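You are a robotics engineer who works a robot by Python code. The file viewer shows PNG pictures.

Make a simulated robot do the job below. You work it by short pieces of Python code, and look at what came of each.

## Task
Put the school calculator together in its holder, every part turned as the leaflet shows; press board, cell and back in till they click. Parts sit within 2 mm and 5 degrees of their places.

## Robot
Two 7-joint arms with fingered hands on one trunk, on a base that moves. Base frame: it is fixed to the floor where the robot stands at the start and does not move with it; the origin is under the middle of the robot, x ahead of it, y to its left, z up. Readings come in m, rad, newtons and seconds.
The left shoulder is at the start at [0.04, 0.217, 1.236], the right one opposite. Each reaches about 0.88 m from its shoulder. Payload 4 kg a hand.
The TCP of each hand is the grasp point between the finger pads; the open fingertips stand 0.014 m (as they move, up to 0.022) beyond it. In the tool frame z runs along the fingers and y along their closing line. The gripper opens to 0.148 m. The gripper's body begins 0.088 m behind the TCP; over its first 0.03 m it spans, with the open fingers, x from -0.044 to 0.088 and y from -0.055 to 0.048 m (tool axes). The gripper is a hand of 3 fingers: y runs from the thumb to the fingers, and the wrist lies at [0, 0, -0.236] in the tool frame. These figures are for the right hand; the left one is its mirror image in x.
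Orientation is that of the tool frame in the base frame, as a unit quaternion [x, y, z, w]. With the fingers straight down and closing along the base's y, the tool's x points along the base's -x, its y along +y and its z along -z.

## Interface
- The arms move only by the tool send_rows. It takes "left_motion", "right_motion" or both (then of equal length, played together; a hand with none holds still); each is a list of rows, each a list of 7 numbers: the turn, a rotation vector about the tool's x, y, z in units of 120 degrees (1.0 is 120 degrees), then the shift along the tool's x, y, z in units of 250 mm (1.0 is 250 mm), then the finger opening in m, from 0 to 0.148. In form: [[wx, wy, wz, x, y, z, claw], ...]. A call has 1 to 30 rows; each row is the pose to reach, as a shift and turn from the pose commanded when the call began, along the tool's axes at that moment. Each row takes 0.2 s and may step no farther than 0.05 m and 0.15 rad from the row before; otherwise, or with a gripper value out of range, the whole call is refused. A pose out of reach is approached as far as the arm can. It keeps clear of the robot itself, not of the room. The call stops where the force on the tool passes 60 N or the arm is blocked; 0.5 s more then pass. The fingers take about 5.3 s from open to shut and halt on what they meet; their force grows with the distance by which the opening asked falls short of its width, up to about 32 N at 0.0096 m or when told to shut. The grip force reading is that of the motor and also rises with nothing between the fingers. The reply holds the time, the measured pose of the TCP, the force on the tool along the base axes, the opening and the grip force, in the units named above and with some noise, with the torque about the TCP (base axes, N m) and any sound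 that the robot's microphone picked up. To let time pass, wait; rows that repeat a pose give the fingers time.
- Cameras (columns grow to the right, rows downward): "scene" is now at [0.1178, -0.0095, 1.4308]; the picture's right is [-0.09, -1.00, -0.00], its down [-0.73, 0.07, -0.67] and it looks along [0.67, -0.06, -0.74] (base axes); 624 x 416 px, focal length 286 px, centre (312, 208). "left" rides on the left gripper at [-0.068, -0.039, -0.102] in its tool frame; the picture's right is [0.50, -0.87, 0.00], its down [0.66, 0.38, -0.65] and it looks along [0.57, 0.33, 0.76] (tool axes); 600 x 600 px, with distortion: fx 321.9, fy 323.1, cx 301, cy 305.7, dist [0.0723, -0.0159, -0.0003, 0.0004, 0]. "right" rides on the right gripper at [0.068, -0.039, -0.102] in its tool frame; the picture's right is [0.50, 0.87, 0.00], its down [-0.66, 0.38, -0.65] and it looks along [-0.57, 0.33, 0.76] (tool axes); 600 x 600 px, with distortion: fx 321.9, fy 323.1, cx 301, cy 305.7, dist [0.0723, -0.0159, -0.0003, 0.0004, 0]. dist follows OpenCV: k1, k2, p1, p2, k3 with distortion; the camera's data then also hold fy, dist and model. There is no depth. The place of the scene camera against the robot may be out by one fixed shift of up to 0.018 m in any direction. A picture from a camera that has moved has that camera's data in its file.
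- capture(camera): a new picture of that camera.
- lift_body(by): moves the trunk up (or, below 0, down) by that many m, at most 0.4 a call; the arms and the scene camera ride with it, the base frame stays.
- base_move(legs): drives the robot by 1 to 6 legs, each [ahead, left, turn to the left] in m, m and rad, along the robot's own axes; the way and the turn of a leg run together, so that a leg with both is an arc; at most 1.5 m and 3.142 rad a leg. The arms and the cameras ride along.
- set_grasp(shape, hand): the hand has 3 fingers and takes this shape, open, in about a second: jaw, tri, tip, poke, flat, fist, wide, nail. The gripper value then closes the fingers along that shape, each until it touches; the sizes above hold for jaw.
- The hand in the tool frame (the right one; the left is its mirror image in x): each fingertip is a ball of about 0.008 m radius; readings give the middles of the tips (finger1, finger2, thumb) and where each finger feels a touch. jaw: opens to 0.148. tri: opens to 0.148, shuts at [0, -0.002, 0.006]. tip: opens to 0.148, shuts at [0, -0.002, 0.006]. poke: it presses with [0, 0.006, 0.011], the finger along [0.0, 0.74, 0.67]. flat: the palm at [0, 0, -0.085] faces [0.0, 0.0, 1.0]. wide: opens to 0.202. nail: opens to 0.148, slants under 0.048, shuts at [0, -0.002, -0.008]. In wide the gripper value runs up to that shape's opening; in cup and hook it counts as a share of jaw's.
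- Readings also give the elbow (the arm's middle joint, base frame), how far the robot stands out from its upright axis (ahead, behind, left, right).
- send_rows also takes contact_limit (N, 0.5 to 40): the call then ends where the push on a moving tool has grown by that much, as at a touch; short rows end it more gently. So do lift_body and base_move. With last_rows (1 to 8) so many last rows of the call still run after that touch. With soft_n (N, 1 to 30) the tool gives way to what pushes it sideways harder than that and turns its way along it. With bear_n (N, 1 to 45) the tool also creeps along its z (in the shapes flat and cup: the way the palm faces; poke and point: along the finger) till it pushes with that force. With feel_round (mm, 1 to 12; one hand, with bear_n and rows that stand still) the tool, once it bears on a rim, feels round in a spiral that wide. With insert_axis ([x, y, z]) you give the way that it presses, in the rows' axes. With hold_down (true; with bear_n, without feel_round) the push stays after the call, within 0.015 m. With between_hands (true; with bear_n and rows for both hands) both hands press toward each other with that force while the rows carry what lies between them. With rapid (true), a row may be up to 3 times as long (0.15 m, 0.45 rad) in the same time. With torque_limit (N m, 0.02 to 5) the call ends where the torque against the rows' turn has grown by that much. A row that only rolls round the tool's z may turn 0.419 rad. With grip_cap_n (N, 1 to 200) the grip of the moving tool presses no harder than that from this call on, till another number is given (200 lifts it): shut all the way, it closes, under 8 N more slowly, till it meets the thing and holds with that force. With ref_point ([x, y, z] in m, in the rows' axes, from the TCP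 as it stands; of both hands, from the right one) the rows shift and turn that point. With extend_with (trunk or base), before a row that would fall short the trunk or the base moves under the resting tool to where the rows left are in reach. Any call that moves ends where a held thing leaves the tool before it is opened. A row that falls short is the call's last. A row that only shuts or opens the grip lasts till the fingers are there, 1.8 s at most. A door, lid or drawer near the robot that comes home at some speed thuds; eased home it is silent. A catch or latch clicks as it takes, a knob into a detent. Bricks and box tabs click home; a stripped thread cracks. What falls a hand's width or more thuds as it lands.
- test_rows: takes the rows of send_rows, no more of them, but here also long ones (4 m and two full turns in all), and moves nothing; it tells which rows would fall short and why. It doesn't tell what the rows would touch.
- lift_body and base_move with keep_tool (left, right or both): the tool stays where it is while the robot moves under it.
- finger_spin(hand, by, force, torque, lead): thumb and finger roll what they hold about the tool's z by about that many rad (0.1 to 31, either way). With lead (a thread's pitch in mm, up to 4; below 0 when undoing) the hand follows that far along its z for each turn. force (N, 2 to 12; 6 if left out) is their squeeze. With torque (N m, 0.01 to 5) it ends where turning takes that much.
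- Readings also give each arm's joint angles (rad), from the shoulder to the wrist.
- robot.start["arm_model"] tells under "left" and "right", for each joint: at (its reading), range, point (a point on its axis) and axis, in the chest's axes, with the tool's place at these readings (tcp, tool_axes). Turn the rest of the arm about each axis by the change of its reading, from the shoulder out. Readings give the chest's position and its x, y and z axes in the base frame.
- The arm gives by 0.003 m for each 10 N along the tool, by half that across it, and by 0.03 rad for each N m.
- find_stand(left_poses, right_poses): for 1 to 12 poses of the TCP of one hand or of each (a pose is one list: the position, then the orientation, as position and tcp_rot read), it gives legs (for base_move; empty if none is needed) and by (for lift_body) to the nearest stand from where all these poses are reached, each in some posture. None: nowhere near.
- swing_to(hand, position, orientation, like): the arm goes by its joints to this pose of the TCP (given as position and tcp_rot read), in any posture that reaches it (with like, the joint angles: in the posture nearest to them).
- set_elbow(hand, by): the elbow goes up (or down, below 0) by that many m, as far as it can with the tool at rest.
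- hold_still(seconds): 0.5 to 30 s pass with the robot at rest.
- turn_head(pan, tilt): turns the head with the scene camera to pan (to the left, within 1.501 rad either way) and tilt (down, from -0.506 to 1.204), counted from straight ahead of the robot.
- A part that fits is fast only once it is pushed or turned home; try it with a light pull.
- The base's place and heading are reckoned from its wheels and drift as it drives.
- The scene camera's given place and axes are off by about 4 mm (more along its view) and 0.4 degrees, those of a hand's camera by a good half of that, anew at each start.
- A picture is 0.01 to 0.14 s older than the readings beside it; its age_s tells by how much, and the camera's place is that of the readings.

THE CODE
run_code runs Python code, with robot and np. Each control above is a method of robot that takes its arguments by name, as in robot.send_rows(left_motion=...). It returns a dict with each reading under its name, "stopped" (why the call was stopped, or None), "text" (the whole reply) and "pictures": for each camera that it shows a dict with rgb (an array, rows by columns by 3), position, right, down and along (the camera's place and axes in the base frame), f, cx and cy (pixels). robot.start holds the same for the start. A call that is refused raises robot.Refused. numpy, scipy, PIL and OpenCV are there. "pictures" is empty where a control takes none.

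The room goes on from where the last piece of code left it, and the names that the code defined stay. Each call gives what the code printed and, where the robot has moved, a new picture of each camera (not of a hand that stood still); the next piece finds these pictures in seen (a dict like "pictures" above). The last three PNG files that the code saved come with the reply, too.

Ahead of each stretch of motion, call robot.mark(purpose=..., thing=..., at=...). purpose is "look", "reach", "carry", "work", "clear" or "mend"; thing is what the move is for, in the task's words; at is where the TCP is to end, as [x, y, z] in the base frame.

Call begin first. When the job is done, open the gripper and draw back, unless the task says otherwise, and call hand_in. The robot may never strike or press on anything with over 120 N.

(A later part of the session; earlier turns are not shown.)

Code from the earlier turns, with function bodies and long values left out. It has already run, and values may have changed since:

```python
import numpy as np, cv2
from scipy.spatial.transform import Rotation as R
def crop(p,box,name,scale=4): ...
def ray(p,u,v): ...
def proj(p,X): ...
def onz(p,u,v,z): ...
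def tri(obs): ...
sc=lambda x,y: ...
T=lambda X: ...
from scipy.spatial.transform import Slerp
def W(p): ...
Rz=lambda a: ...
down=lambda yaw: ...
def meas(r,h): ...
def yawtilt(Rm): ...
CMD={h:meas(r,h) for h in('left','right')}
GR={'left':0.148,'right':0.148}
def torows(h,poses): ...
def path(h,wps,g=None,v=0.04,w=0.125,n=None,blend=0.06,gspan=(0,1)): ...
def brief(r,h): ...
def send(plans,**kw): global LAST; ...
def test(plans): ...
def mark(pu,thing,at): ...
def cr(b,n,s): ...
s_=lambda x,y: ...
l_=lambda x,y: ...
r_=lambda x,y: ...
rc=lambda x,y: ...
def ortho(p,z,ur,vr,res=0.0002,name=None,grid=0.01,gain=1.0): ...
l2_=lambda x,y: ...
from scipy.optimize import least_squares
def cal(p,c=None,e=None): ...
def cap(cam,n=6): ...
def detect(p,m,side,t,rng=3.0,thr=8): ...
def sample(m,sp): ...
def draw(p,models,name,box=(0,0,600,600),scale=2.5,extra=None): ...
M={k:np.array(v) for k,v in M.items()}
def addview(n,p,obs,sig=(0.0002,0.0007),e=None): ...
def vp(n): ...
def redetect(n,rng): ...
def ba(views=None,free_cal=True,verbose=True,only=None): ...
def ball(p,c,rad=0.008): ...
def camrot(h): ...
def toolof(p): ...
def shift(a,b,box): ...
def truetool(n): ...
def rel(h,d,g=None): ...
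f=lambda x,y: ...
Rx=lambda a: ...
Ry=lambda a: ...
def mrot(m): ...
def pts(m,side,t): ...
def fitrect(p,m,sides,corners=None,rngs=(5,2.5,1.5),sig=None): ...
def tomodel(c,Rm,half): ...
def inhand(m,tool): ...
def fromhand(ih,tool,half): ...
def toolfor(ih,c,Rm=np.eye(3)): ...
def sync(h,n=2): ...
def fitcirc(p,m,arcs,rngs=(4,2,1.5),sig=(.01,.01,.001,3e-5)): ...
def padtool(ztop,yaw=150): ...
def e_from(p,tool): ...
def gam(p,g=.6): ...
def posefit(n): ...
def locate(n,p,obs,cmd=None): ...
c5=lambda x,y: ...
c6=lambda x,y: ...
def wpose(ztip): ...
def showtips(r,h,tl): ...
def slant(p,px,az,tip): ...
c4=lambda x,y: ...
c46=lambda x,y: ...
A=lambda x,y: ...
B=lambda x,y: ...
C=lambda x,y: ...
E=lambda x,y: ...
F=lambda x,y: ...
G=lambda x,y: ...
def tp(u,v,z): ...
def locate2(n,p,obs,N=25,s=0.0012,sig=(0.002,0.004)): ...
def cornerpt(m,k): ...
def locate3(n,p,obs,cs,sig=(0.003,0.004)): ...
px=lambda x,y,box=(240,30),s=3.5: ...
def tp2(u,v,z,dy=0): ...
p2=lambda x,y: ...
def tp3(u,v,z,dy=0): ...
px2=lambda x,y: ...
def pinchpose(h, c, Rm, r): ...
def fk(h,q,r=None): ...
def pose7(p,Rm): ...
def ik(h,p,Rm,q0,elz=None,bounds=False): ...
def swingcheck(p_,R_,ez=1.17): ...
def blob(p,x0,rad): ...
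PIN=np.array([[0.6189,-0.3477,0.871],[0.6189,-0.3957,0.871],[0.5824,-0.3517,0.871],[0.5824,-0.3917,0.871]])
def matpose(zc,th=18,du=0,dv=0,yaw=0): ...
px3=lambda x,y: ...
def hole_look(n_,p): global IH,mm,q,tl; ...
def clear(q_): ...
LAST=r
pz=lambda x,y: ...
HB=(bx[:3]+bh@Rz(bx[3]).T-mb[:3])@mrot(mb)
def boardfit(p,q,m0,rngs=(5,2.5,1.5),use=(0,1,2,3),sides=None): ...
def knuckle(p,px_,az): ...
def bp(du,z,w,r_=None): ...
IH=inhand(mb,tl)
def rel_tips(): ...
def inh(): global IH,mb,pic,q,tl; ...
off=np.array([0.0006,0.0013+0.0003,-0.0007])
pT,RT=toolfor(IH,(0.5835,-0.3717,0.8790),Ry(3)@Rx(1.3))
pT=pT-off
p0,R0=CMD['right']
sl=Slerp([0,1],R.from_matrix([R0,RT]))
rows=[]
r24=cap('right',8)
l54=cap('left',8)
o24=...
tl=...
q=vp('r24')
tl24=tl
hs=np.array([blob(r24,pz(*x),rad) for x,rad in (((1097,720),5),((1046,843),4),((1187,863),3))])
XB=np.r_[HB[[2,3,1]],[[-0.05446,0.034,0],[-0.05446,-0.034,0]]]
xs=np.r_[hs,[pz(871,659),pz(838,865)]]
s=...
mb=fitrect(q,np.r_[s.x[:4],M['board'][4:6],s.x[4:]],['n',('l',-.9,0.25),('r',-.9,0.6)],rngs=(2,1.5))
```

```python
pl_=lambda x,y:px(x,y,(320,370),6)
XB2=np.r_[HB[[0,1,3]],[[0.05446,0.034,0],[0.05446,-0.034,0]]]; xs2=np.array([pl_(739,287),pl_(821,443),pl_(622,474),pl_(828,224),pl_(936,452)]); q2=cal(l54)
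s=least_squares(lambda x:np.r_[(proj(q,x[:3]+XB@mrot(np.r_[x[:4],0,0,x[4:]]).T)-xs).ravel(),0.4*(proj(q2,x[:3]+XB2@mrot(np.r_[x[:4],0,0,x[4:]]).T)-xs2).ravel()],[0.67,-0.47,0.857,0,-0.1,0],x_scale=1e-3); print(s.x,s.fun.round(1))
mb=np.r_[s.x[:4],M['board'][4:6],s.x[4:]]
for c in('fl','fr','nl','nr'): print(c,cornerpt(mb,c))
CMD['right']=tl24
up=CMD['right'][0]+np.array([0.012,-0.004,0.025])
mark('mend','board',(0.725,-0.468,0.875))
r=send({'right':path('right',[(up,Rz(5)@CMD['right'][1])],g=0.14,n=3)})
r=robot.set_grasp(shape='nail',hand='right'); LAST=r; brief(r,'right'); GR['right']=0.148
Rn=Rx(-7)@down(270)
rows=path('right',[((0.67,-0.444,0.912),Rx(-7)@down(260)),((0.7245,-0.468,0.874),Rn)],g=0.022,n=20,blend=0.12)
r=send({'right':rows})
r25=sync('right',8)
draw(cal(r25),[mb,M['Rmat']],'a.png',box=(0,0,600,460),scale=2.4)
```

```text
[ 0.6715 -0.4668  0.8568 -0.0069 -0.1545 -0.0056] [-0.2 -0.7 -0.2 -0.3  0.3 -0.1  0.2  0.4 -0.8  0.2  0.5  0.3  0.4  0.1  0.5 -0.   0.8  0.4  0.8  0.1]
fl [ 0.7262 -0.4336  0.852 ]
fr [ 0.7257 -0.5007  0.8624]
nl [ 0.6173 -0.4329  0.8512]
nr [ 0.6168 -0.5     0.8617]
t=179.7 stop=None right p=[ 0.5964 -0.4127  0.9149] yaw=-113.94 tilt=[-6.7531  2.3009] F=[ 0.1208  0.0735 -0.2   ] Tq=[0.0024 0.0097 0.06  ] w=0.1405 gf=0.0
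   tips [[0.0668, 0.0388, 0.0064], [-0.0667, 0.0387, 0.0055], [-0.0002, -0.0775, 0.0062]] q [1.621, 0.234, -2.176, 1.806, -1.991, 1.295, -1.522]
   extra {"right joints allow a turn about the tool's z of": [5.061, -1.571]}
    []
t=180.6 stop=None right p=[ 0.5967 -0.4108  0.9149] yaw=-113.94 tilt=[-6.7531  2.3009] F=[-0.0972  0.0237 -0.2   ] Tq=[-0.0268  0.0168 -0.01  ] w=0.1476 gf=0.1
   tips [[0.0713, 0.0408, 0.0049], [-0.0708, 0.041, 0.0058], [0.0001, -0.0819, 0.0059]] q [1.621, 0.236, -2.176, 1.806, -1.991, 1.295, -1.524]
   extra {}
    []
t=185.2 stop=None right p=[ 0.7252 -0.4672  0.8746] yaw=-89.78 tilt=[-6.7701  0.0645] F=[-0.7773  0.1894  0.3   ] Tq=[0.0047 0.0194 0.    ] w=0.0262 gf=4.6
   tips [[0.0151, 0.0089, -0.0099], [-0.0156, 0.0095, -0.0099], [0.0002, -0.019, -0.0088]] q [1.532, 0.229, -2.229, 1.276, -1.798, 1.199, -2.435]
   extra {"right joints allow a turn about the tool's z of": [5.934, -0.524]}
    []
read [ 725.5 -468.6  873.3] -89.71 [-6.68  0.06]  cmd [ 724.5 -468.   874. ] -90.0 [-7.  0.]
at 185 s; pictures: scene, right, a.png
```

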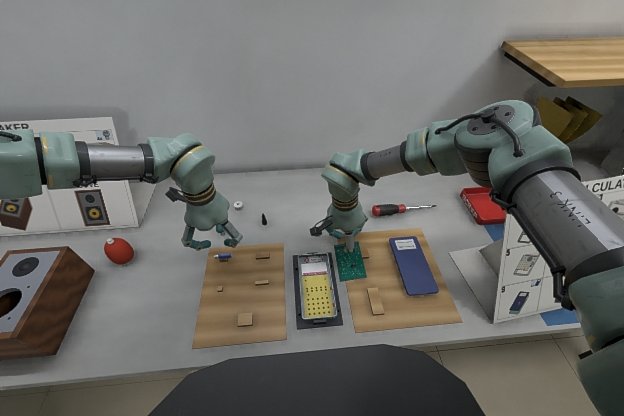

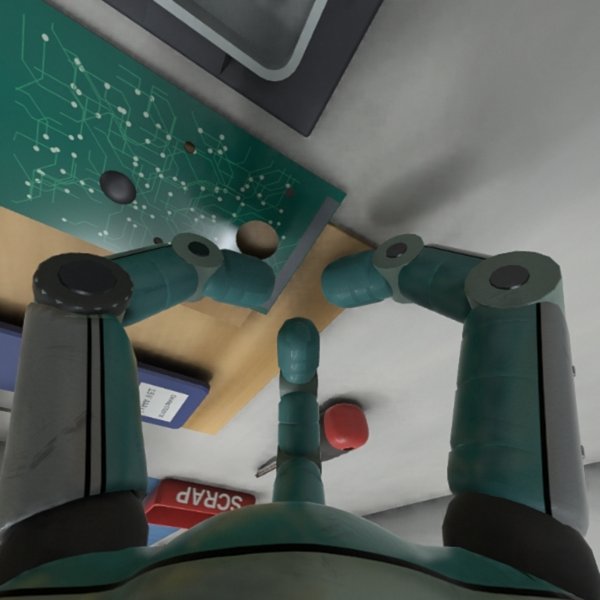

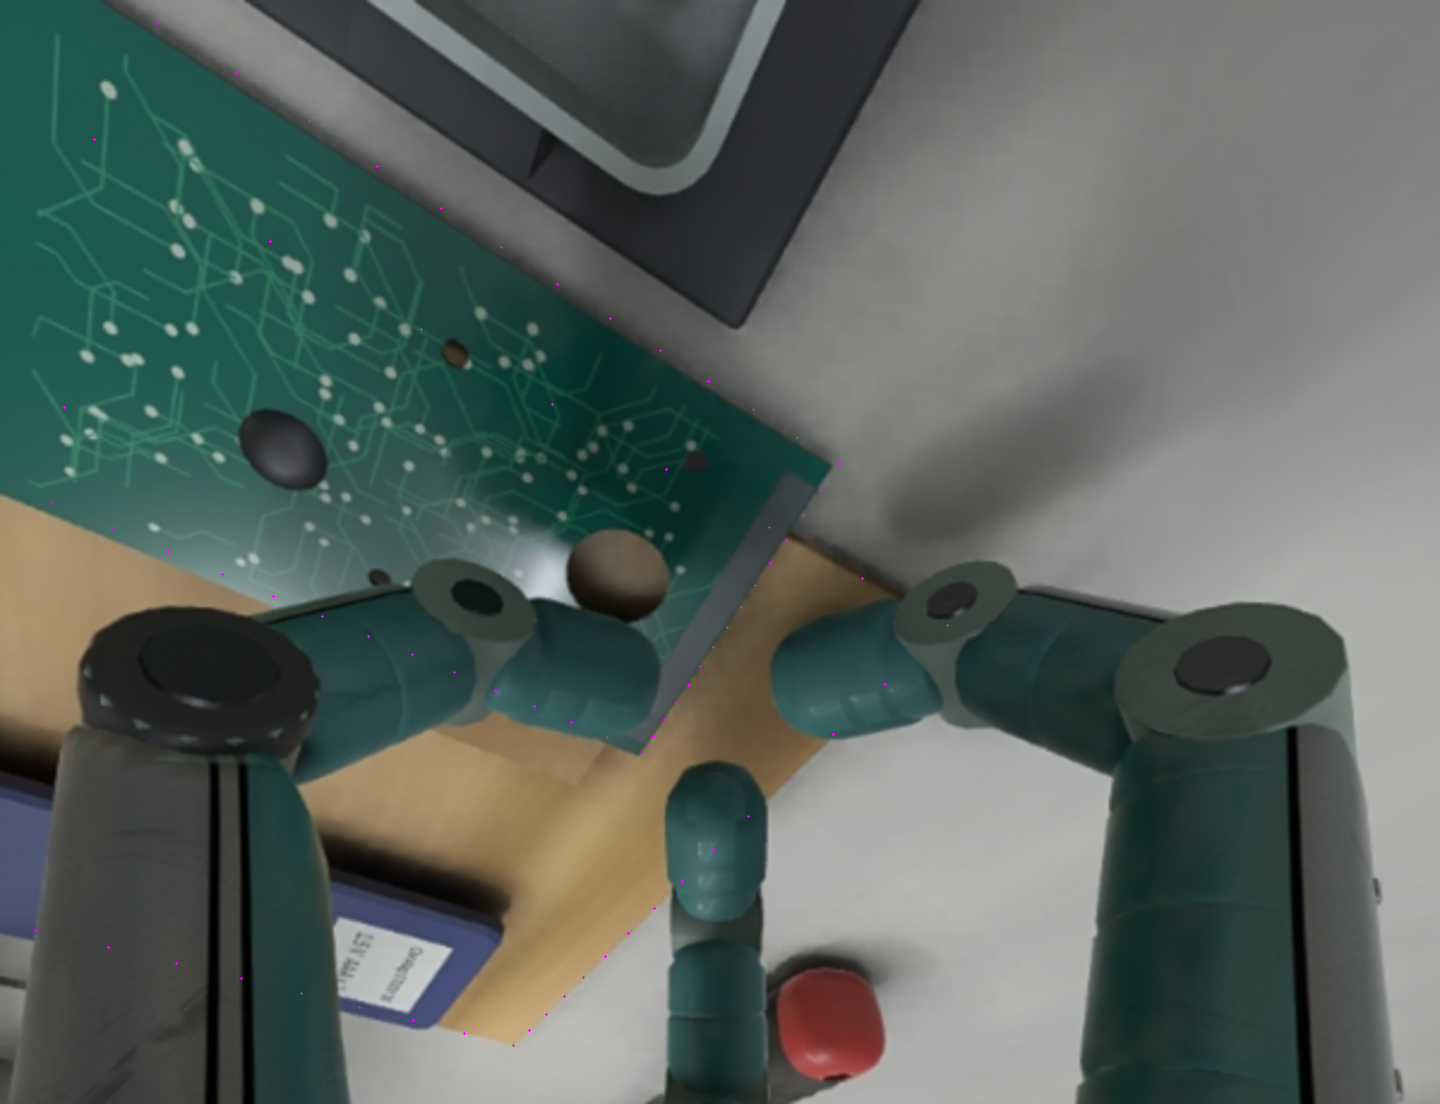

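```python
o25={'hold':[('f',-0.9,-0.3),('r',0.6,0.95)],'rimo':[('r',0.65,0.88),('f',-0.7,-0.45)],'Rmat':[('l',0.8,0.88)]}
tl=locate('r25',r25,o25); q=vp('r25')
def ptfit(q,X,xs,m0,sides=()):
    x=np.r_[m0[:4],m0[6:]]; mk=lambda x:np.r_[x[:4],m0[4:6],x[4:]]
    g=lambda x:(proj(q,x[:3]+X@mrot(mk(x)).T)-xs).ravel()
    x=least_squares(g,x,x_scale=1e-3).x
    dd=[(sp[0],detect(q,mk(x),*sample(mk(x),sp),2)) for sp in sides]; dd=[y for y in dd if len(y[1])]
    f=lambda x:np.concatenate([g(x)]+[0.7*((proj(q,pts(mk(x),s,d[:,0]))-d[:,1:3])*d[:,3:5]).sum(1) for s,d in dd])
    s=least_squares(f,x,x_scale=1e-3,loss='soft_l1',f_scale=.4); m=mk(s.x)
    print('ptfit',np.round(m[:3]*1000,1),np.round(np.degrees(m[[3,6,7]]),2),np.round(g(s.x),1)); return m
BC=dict(fl=[0.05446,0.03397,0],fr=[0.05446,-0.03397,0],nl=[-0.05446,0.03397,0],nr=[-0.05446,-0.03397,0])
mb=ptfit(q,np.r_[HB[[0,2,3]],[BC['fl'],BC['fr']]],np.array([pz(696,462),pz(455,353),pz(379,578),pz(832,466),pz(641,755)]),mb,[('l',-0.8,0.95),('f',-0.2,0.9),('r',-0.8,-0.25)])
circ=lambda m,c=0.0339,rr=0.00875:m[:3]+np.array([[c+rr*np.cos(t),rr*np.sin(t),0] for t in np.linspace(0,6.28,30)])@mrot(m).T
IH=inhand(mb,tl); rel_tips()
for c in BC: print(c,cornerpt(mb,c))
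ex=np.concatenate([ball(q,tl[0]+tl[1]@np.array(t)) for t in LAST['right_fingertips']]+[circ(mb)])
draw(q,[mb,M['Rmat'],M['hold'],M['rimo']],'a.png',box=(150,60,430,400),scale=4,extra=ex)
print(CMD['right'][0])
```

```text
r25 inliers 43 / 70 [-0.5  0.  -0.2  0.3  1.4 -0.3]
true tool [ 725.1 -468.6  873.4] -89.64 [-6.64  0.03]
ptfit [ 671.  -467.8  857.5] [-0.44 -9.82  0.65] [ 0.1 -0.5  0.3 -0.5 -0.  -0.1  0.4 -0.2 -0.8  0.2]
tip in board [62.5 11.5 27. ]
tip in board [ 63.5 -19.1  25.3]
tip in board [34.8 -3.7 24.8]
fl [ 0.7257 -0.4348  0.8511]
fr [ 0.7253 -0.5018  0.8627]
nl [ 0.6168 -0.4339  0.8522]
nr [ 0.6164 -0.5008  0.8638]
[ 0.7245 -0.468   0.874 ]
at 185 s; pictures: a.png
```

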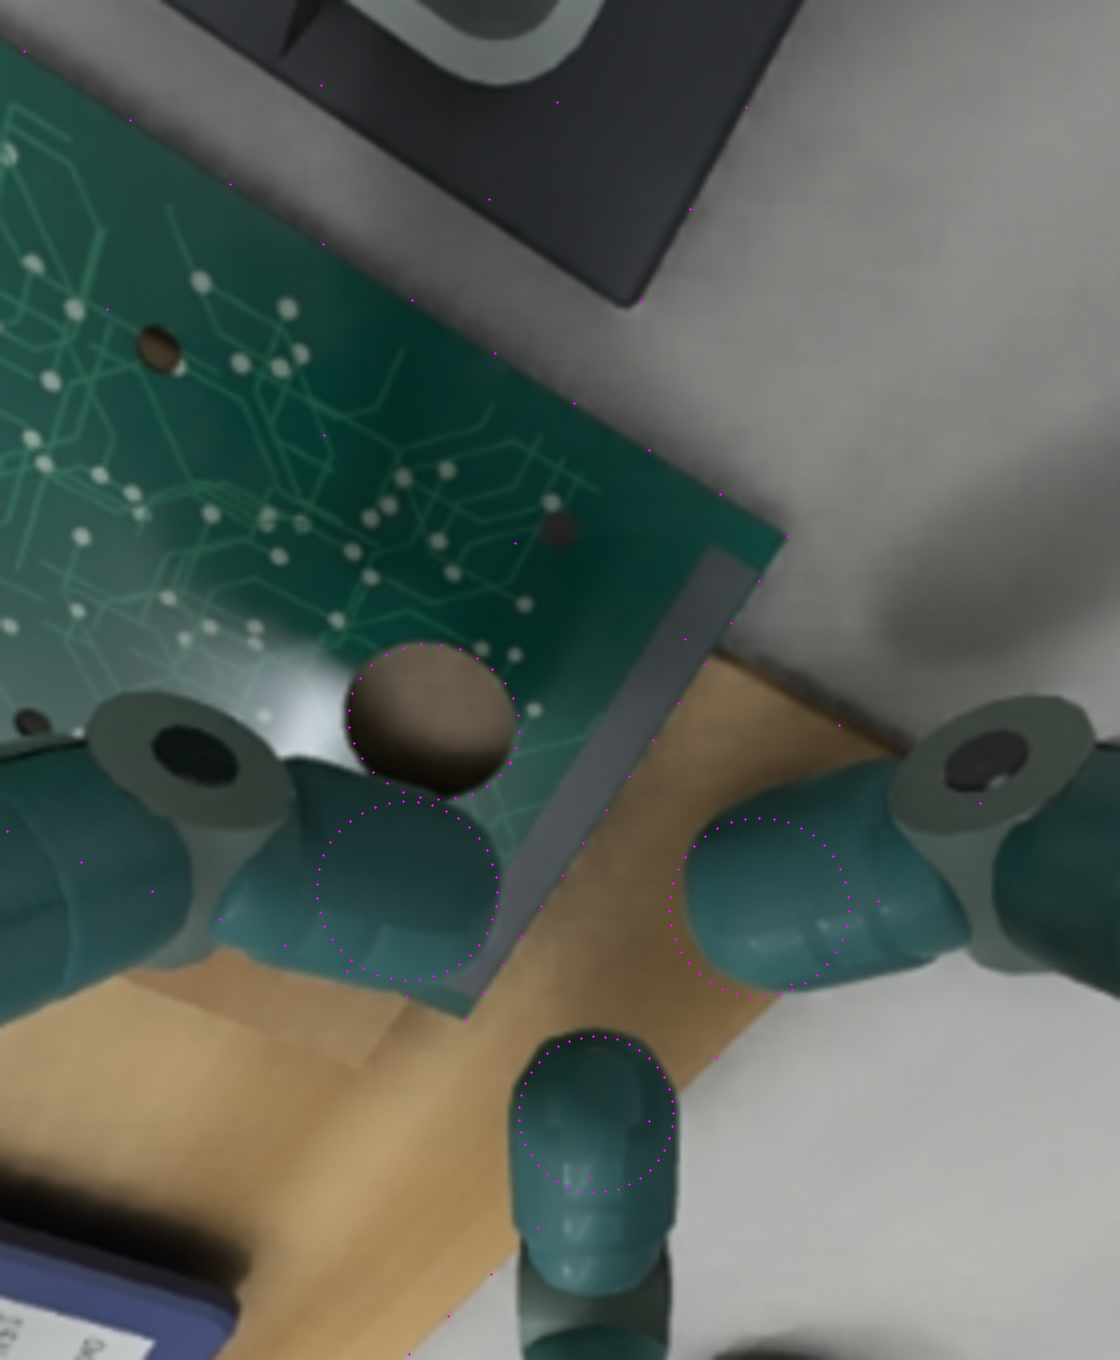

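```python
CMD['right']=tl
Rn=Rz(-0.4)@Rx(-8.3)@Ry(1.0)@down(270)
th=mb[:3]+mrot(mb)@np.array([0.0346,0,0.0060]); pn=th-Rn@np.array([0,-0.019,-0.008]); print(pn)
for t in ((0.0165,0.0095,-0.008),(-0.0165,0.0095,-0.008)): print(pn+Rn@np.array(t))
nb=mrot(mb)[:,2]
mark('mend','board',pn)
r=send({'right':[(pn+nb*d,Rn,0.022) for d in (0.012,0.006,0.002,0.0)]},grip_cap_n=4)
r26=sync('right',6); q=cal(r26); tl=toolof(r26); IH=inhand(mb,tl); showtips(LAST,'right',tl)
ex=np.concatenate([ball(q,tl[0]+tl[1]@np.array(t)) for t in LAST['right_fingertips']]+[circ(mb),mb[:3]+HB@mrot(mb).T])
draw(q,[mb,M['Rmat'],M['hold']],'a.png',box=(0,0,430,400),scale=3.2,extra=ex)
```

```text
[ 0.7245 -0.4684  0.8548]
[ 0.7343 -0.451   0.8602]
[ 0.7341 -0.4837  0.8649]
t=186.4 stop=None right p=[ 0.7255 -0.4684  0.8557] yaw=-90.58 tilt=[-8.2597  1.2796] F=[0.36   0.6328 0.5   ] Tq=[-0.0168 -0.0268  0.    ] w=0.0211 gf=0.0
   tips [[0.0157, 0.0094, -0.008], [-0.0163, 0.0093, -0.0087], [0.0001, -0.019, -0.0084]] q [1.491, 0.188, -2.241, 1.194, -1.784, 1.218, -2.463]
   extra {"right joints allow a turn about the tool's z of": [5.934, -0.524]}
    []
read [ 726.  -468.   854.9] -90.48 [-8.25  1.26]  cmd [ 724.5 -468.4  854.8] -90.47 [-8.29  1.06]
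[ 735.6692 -451.3901  860.4014] None
[ 735.3692 -482.9557  865.6948] None
[ 707.1805 -466.4917  863.6285] None
at 186 s; pictures: scene, right, a.png
```

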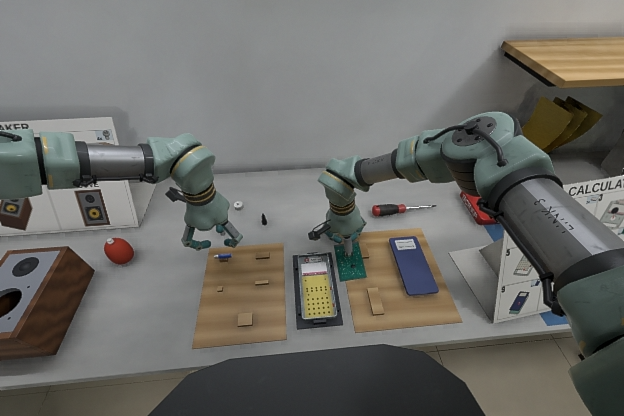

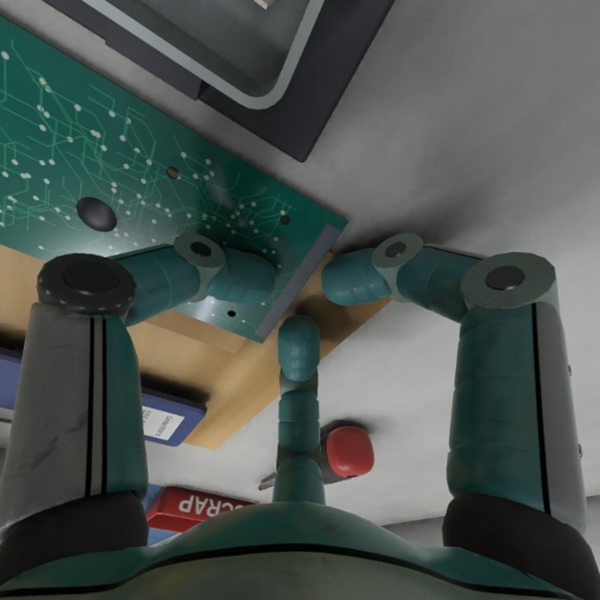

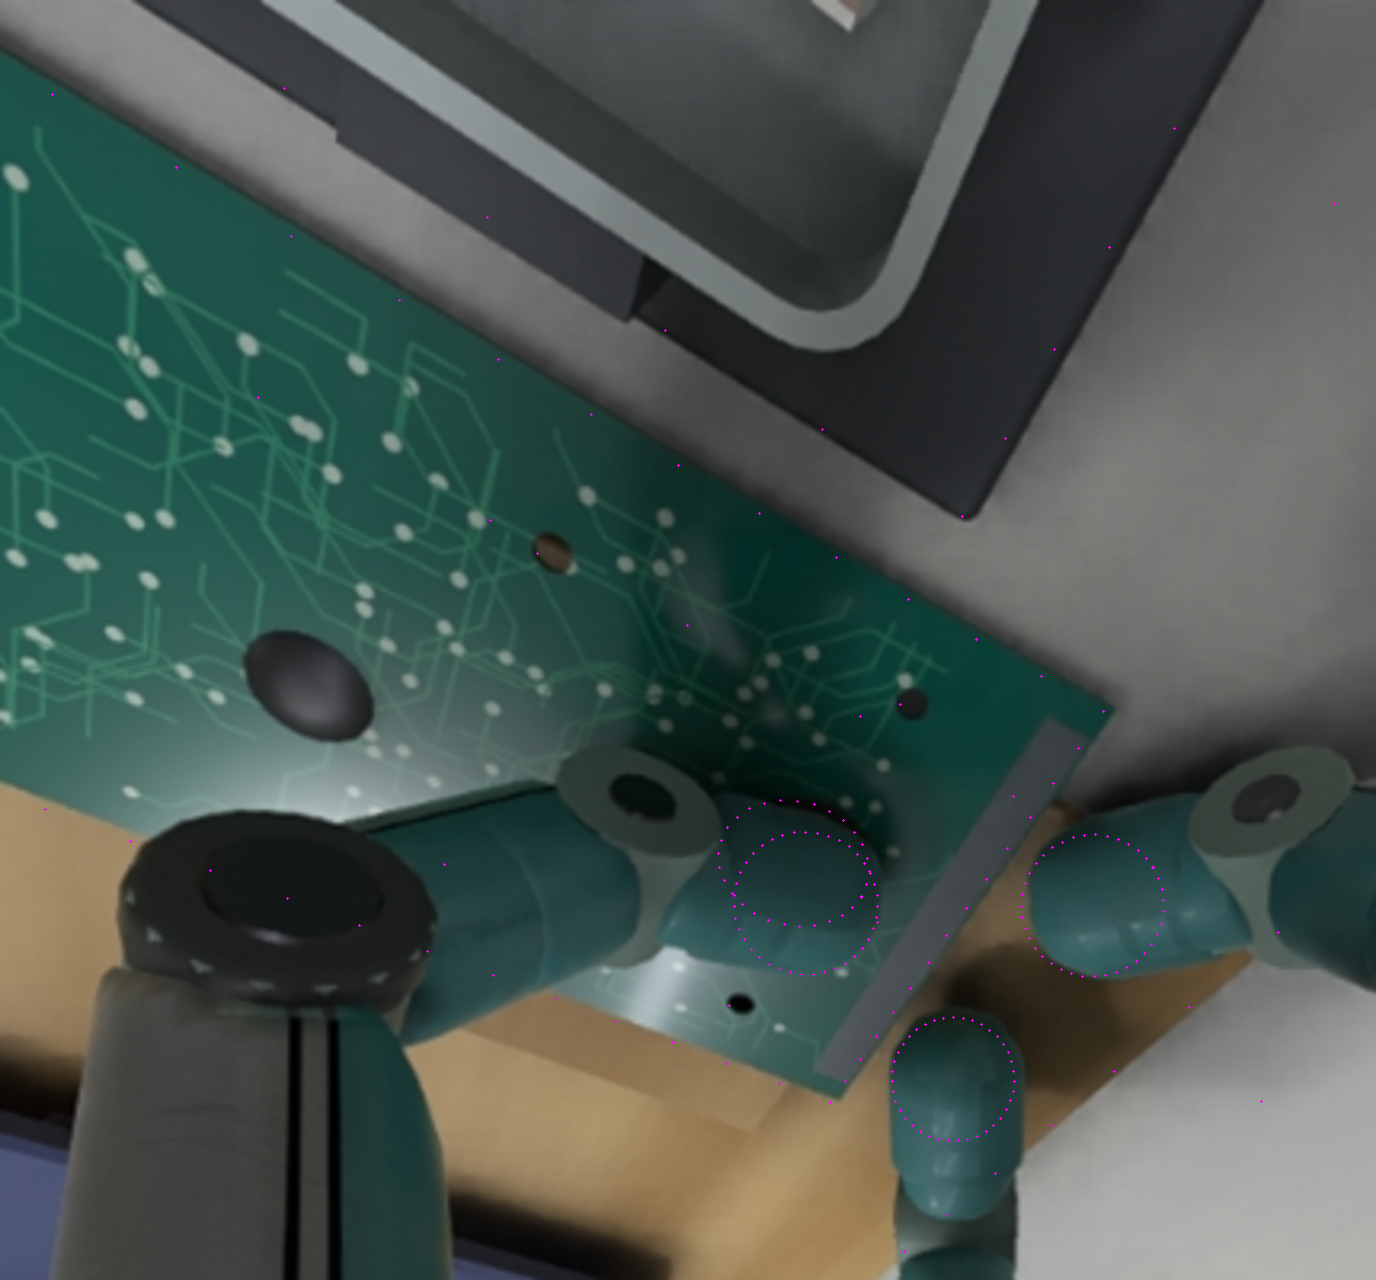

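```python
p32=lambda x,y:px(x,y,(0,0),3.2)
bs=[('l',-0.75,0.95),('f',-0.9,0.9),('r',-0.7,-0.45),('r',0.4,0.9)]
m2=ptfit(q,np.r_[HB[[0,1,2]],[BC['fl'],BC['fr']]],np.array([p32(911,704),p32(740,1004),p32(552,552),p32(1113,710),p32(838,1099)]),mb,bs)
IH=inhand(m2,tl); rel_tips()
```

```text
ptfit [ 672.1 -467.   857. ] [-0.5  -9.99  0.35] [ 0.6 -0.8 -0.2 -0.3  0.1 -1.   1.1 -0.4  0.2  0.5]
tip in board [63.4 15.3  6.5]
tip in board [ 63.4 -16.7   6.2]
tip in board [35.  -0.4  6.8]
at 186 s; pictures: none, as the robot has not moved
```

```python
d=np.array([-0.0003,0.0003,-0.0009])
r=send({'right':[rel('right',d*0.6,0.018),rel('right',d,0.014),rel('right',d,0.014),rel('right',d,0.0),rel('right',d,0.0)]},grip_cap_n=4)
r27=sync('right',4); q=cal(r27); tl=toolof(r27); showtips(LAST,'right',tl)
m2=fromhand(IH,tl,M['board'][4:6])
ex=np.concatenate([ball(q,tl[0]+tl[1]@np.array(t)) for t in LAST['right_fingertips']]+[circ(m2),m2[:3]+HB@mrot(m2).T])
draw(q,[m2,M['Rmat'],M['hold']],'a.png',box=(0,0,430,400),scale=3.2,extra=ex)
```

```text
t=187.8 stop=None right p=[ 0.7258 -0.4665  0.8548] yaw=-90.58 tilt=[-8.35    1.2092] F=[ 1.0214 -0.4547  2.3   ] Tq=[0.0168 0.0268 0.01  ] w=0.0176 gf=4.6
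   tips [[0.0126, 0.0084, -0.0094], [-0.0131, 0.0082, -0.009], [0.0001, -0.0158, -0.0087]] q [1.489, 0.187, -2.241, 1.192, -1.785, 1.216, -2.463]
   extra {'left_mean force': [-0.13, 0.35, -0.15], 'right_mean force': [-0.04, -0.46, 2.34], 'right_touch': [[0.0095, 0.0012, -0.0018], [-0.0099, 0.001, -0.0022], [0.0012, -0.0122, -0.0021]], "right joints allow a turn about the tool's z of": [5.934, -0.524]}
    []
read [ 724.9 -466.   854.6] -90.48 [-8.27  1.17]  cmd [ 724.2 -468.1  853.9] -90.47 [-8.29  1.06]
[ 733.5753 -452.2191  861.9519] [-7.374  -4.0912 -6.9351]
[ 733.1909 -477.706   865.2623] [-7.3145  2.258  -7.0511]
[ 709.2809 -464.454   863.5227] [ 3.4726  0.1038 -6.7572]
at 188 s; pictures: scene, right, a.png
```

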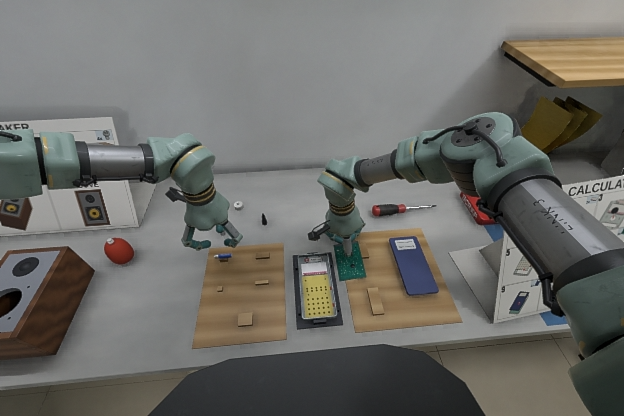

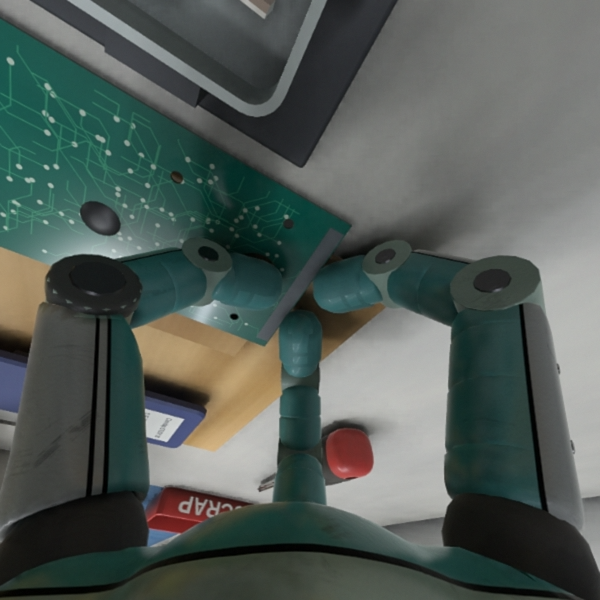

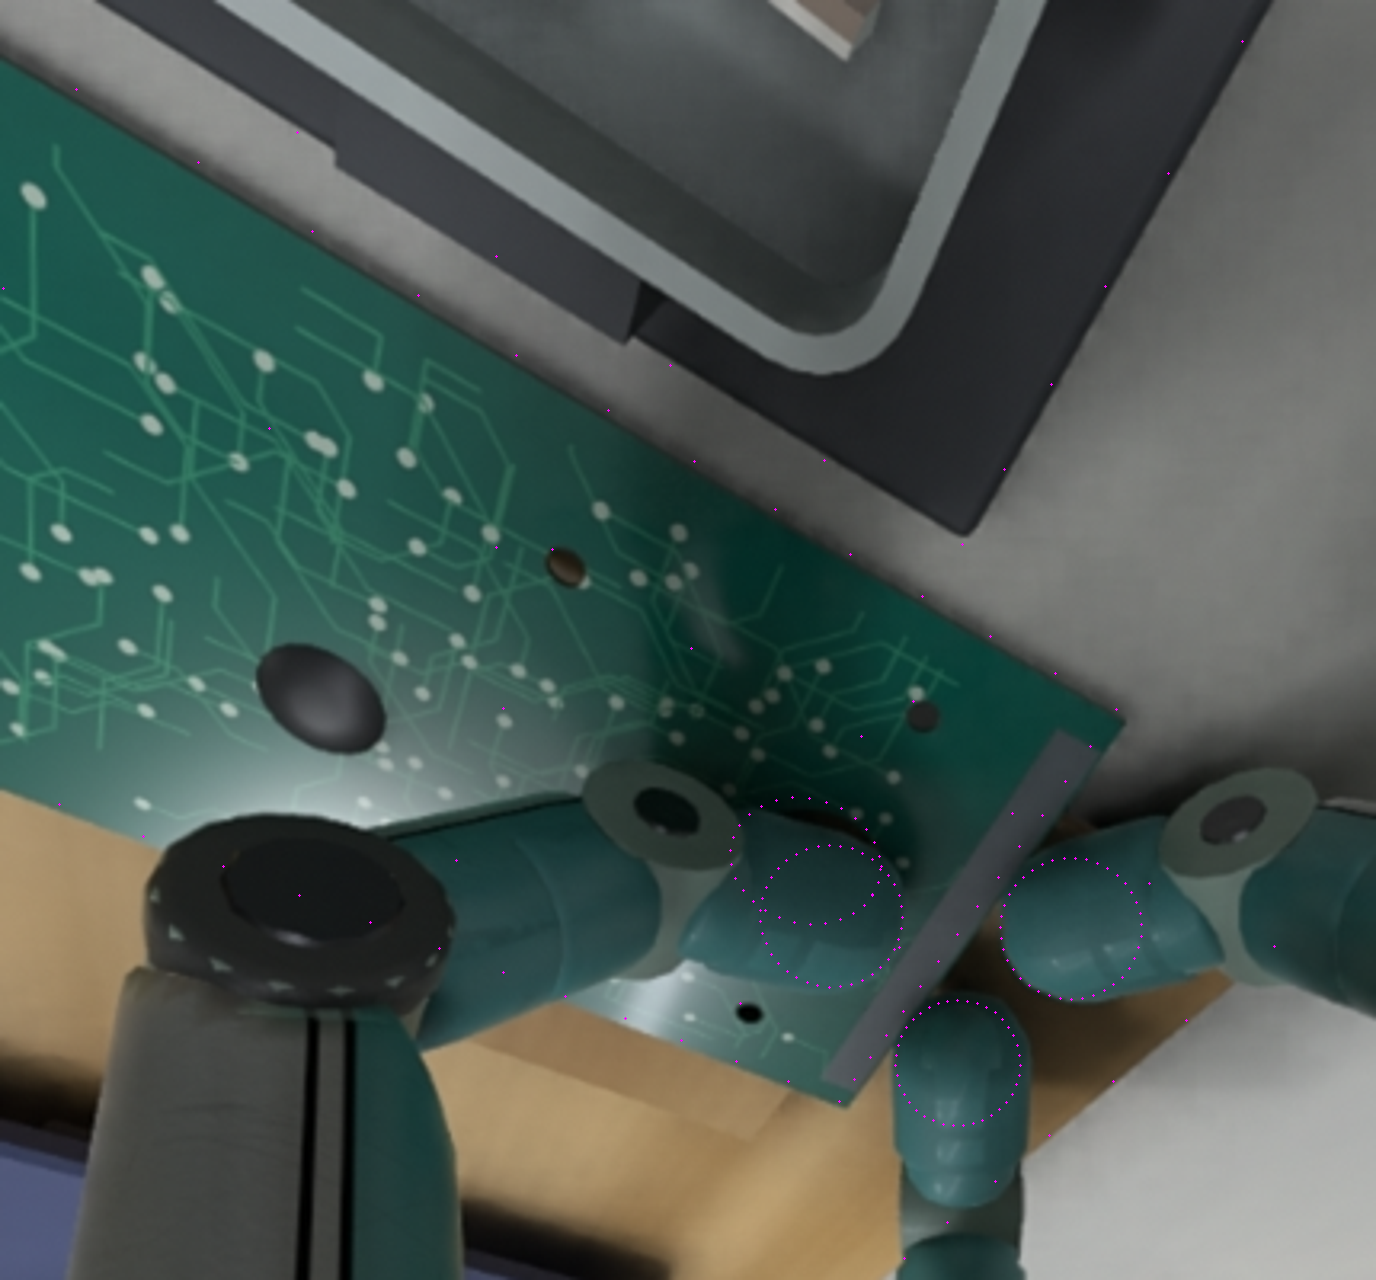

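```python
m2=ptfit(q,np.r_[HB[[0,1,2]],[BC['fl'],BC['fr']]],np.array([p32(923,717),p32(749,1013),p32(565,567),p32(1125,722),p32(847,1108)]),m2,bs)
IH=inhand(m2,tl)
def rel_tips():
    for t,c in zip(LAST['right_fingertips'],LAST.get('right_touch',[None]*3)): print('tip in part',np.round(IH[1].T@(np.array(t)-IH[0])*1000,1),'touch',None if c is None else np.round(IH[1].T@(np.array(c)-IH[0])*1000,1))
rel_tips()
```

```text
ptfit [ 672.5 -465.5  857. ] [ -0.33 -10.1    0.14] [-0.1 -1.1 -0.  -0.1  0.1 -0.9  0.2 -0.5  0.1  0.4]
tip in part [61.  12.5  7.3] touch [53.6  9.7 -0.2]
tip in part [ 60.7 -13.1   6.1] touch [53.4 -9.7 -0.5]
tip in part [36.7  0.1  6.7] touch [40.2  1.4  0. ]
at 188 s; pictures: none, as the robot has not moved
```

```python
R_=Rx(-1.7)@CMD['right'][1]; p_=CMD['right'][0]+np.array([0,0.0004,0])
r=send({'right':[(p_-nb*0.0008,R_,0.0),(p_-nb*0.0016,R_,0.0)]})
def bfit():
    global m2,IH,tl,q,pic
    pic=sync('right',4); q=cal(pic); tl=toolof(pic); m2=fromhand(IH,tl,M['board'][4:6])
    m2=fitrect(q,m2,bs,rngs=(10,5,2.5,1.5),sig=[.004,.004,.003,.1,3e-5,3e-5,.1,.1]); IH=inhand(m2,tl); rel_tips()
    ex=np.concatenate([circ(m2),m2[:3]+HB@mrot(m2).T])
    draw(q,[m2],'a.png',box=(0,0,430,400),scale=3.2,extra=ex)
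bfit()
```

```text
t=188.7 stop=None right p=[ 0.7258 -0.4665  0.853 ] yaw=-90.56 tilt=[-10.2368   1.1985] F=[-0.7324  0.796   4.9   ] Tq=[ 0.0194 -0.0047 -0.02  ] w=0.0162 gf=4.1
   tips [[0.0118, 0.0074, -0.0106], [-0.0121, 0.0071, -0.0088], [0.0003, -0.0149, -0.0092]] q [1.489, 0.162, -2.257, 1.175, -1.792, 1.237, -2.459]
   extra {'right_touch': [[0.0139, 0.0034, -0.0028], [-0.0115, 0.0019, -0.0029], [0.0005, -0.0102, -0.0026]], "right joints allow a turn about the tool's z of": [5.934, -0.524]}
    []
read [ 725.7 -466.9  853.5] -90.52 [-10.2   1.1]  cmd [ 724.2 -468.   852.3] -90.49 [-9.99  1.06]
fit [ 673.9 -465.9  856.9] yaw -0.41 tilt [-10.19   0.11] half [54.46 33.97] sd [0.47 0.73 0.91] [0.2  0.82 0.26] med 0.06 out 0 / 44
tip in part [59.4 11.8  7. ] touch [55.3 13.9 -0.7]
tip in part [ 59.1 -12.1   5.2] touch [ 53.8 -11.5  -0.6]
tip in part [37.1  0.3  6. ] touch [41.7  0.5 -0.7]
at 189 s; pictures: scene, a.png
```

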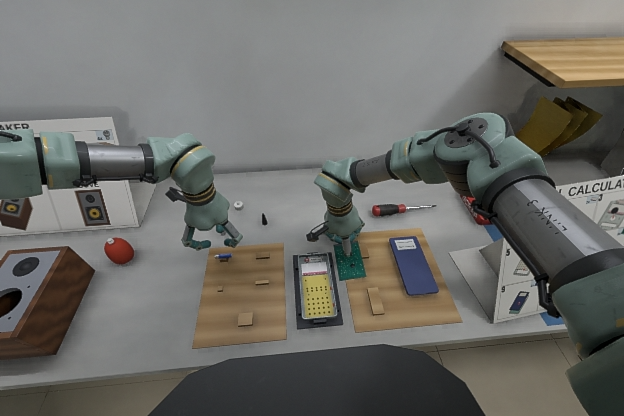

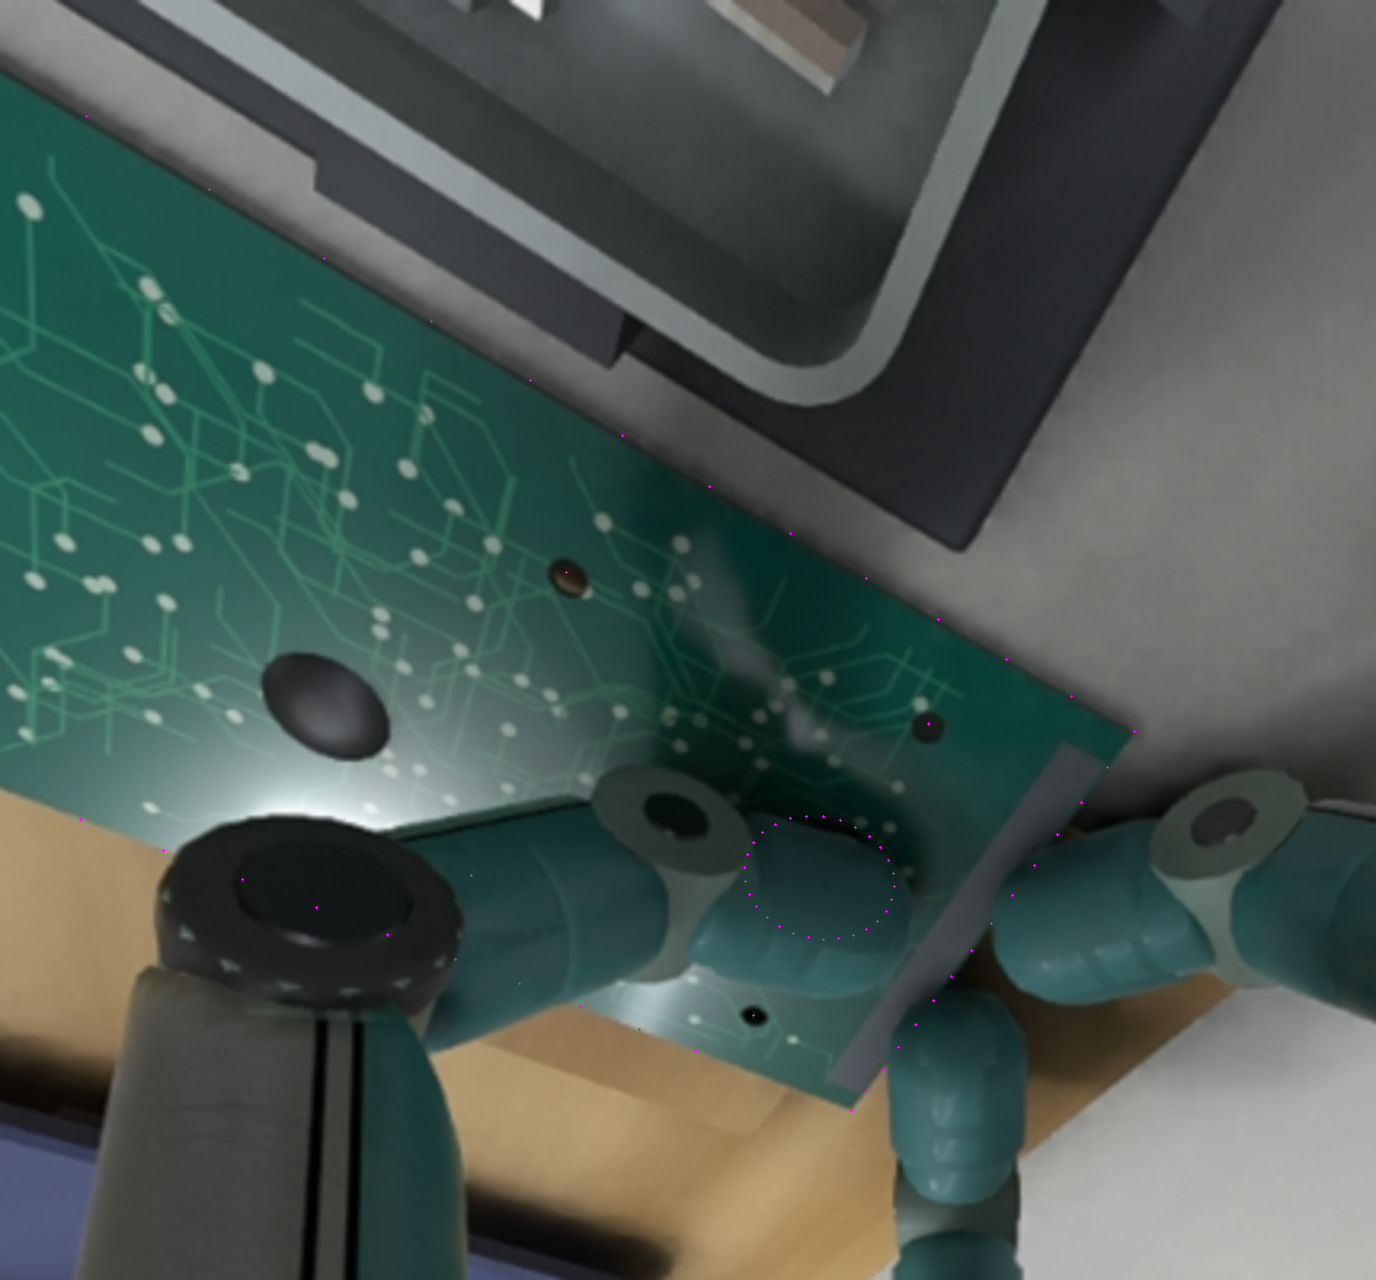

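```python
mark('carry','board',(0.635,-0.3717,0.868))
r=send({'right':[rel('right',[0,0,z]) for z in (0.002,0.005,0.008,0.010)]})
bfit()
for c in BC: print(c,cornerpt(m2,c))
```

```text
t=189.8 stop=None right p=[ 0.7253 -0.4661  0.8626] yaw=-90.40 tilt=[-10.1667   1.0934] F=[0.3151 0.0261 0.5   ] Tq=[0.0315 0.0026 0.01  ] w=0.0139 gf=3.3
   tips [[0.0112, 0.0077, -0.0093], [-0.0121, 0.0071, -0.0088], [0.0001, -0.0143, -0.0087]] q [1.51, 0.169, -2.257, 1.203, -1.792, 1.246, -2.45]
   extra {'right_touch': [[0.0104, 0.0018, -0.0032], [-0.011, 0.002, -0.0031], [0.0019, -0.01, -0.0021]], "right joints allow a turn about the tool's z of": [5.934, -0.524]}
    []
read [ 726.2 -467.1  863.8] -90.57 [-10.19   1.16]  cmd [ 724.2 -468.   862.3] -90.49 [-9.99  1.06]
fit [ 673.5 -464.4  865.4] yaw -0.72 tilt [-7.91 -4.49] half [54.46 33.97] sd [0.63 1.   1.22] [0.22 1.09 0.25] med 0.07 out 3 / 48
tip in part [60.9 10.2  2. ] touch [54.4  9.1 -3.5]
tip in part [ 60.5 -13.1   2.5] touch [ 54.9 -12.3  -2.7]
tip in part [39.1 -1.2  4. ] touch [42.7  0.4 -3.1]
fl [ 0.7284 -0.4312  0.8651]
fr [ 0.7272 -0.4985  0.8744]
nl [ 0.6198 -0.4304  0.8565]
nr [ 0.6186 -0.4977  0.8657]
at 190 s; pictures: scene, right, a.png
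```

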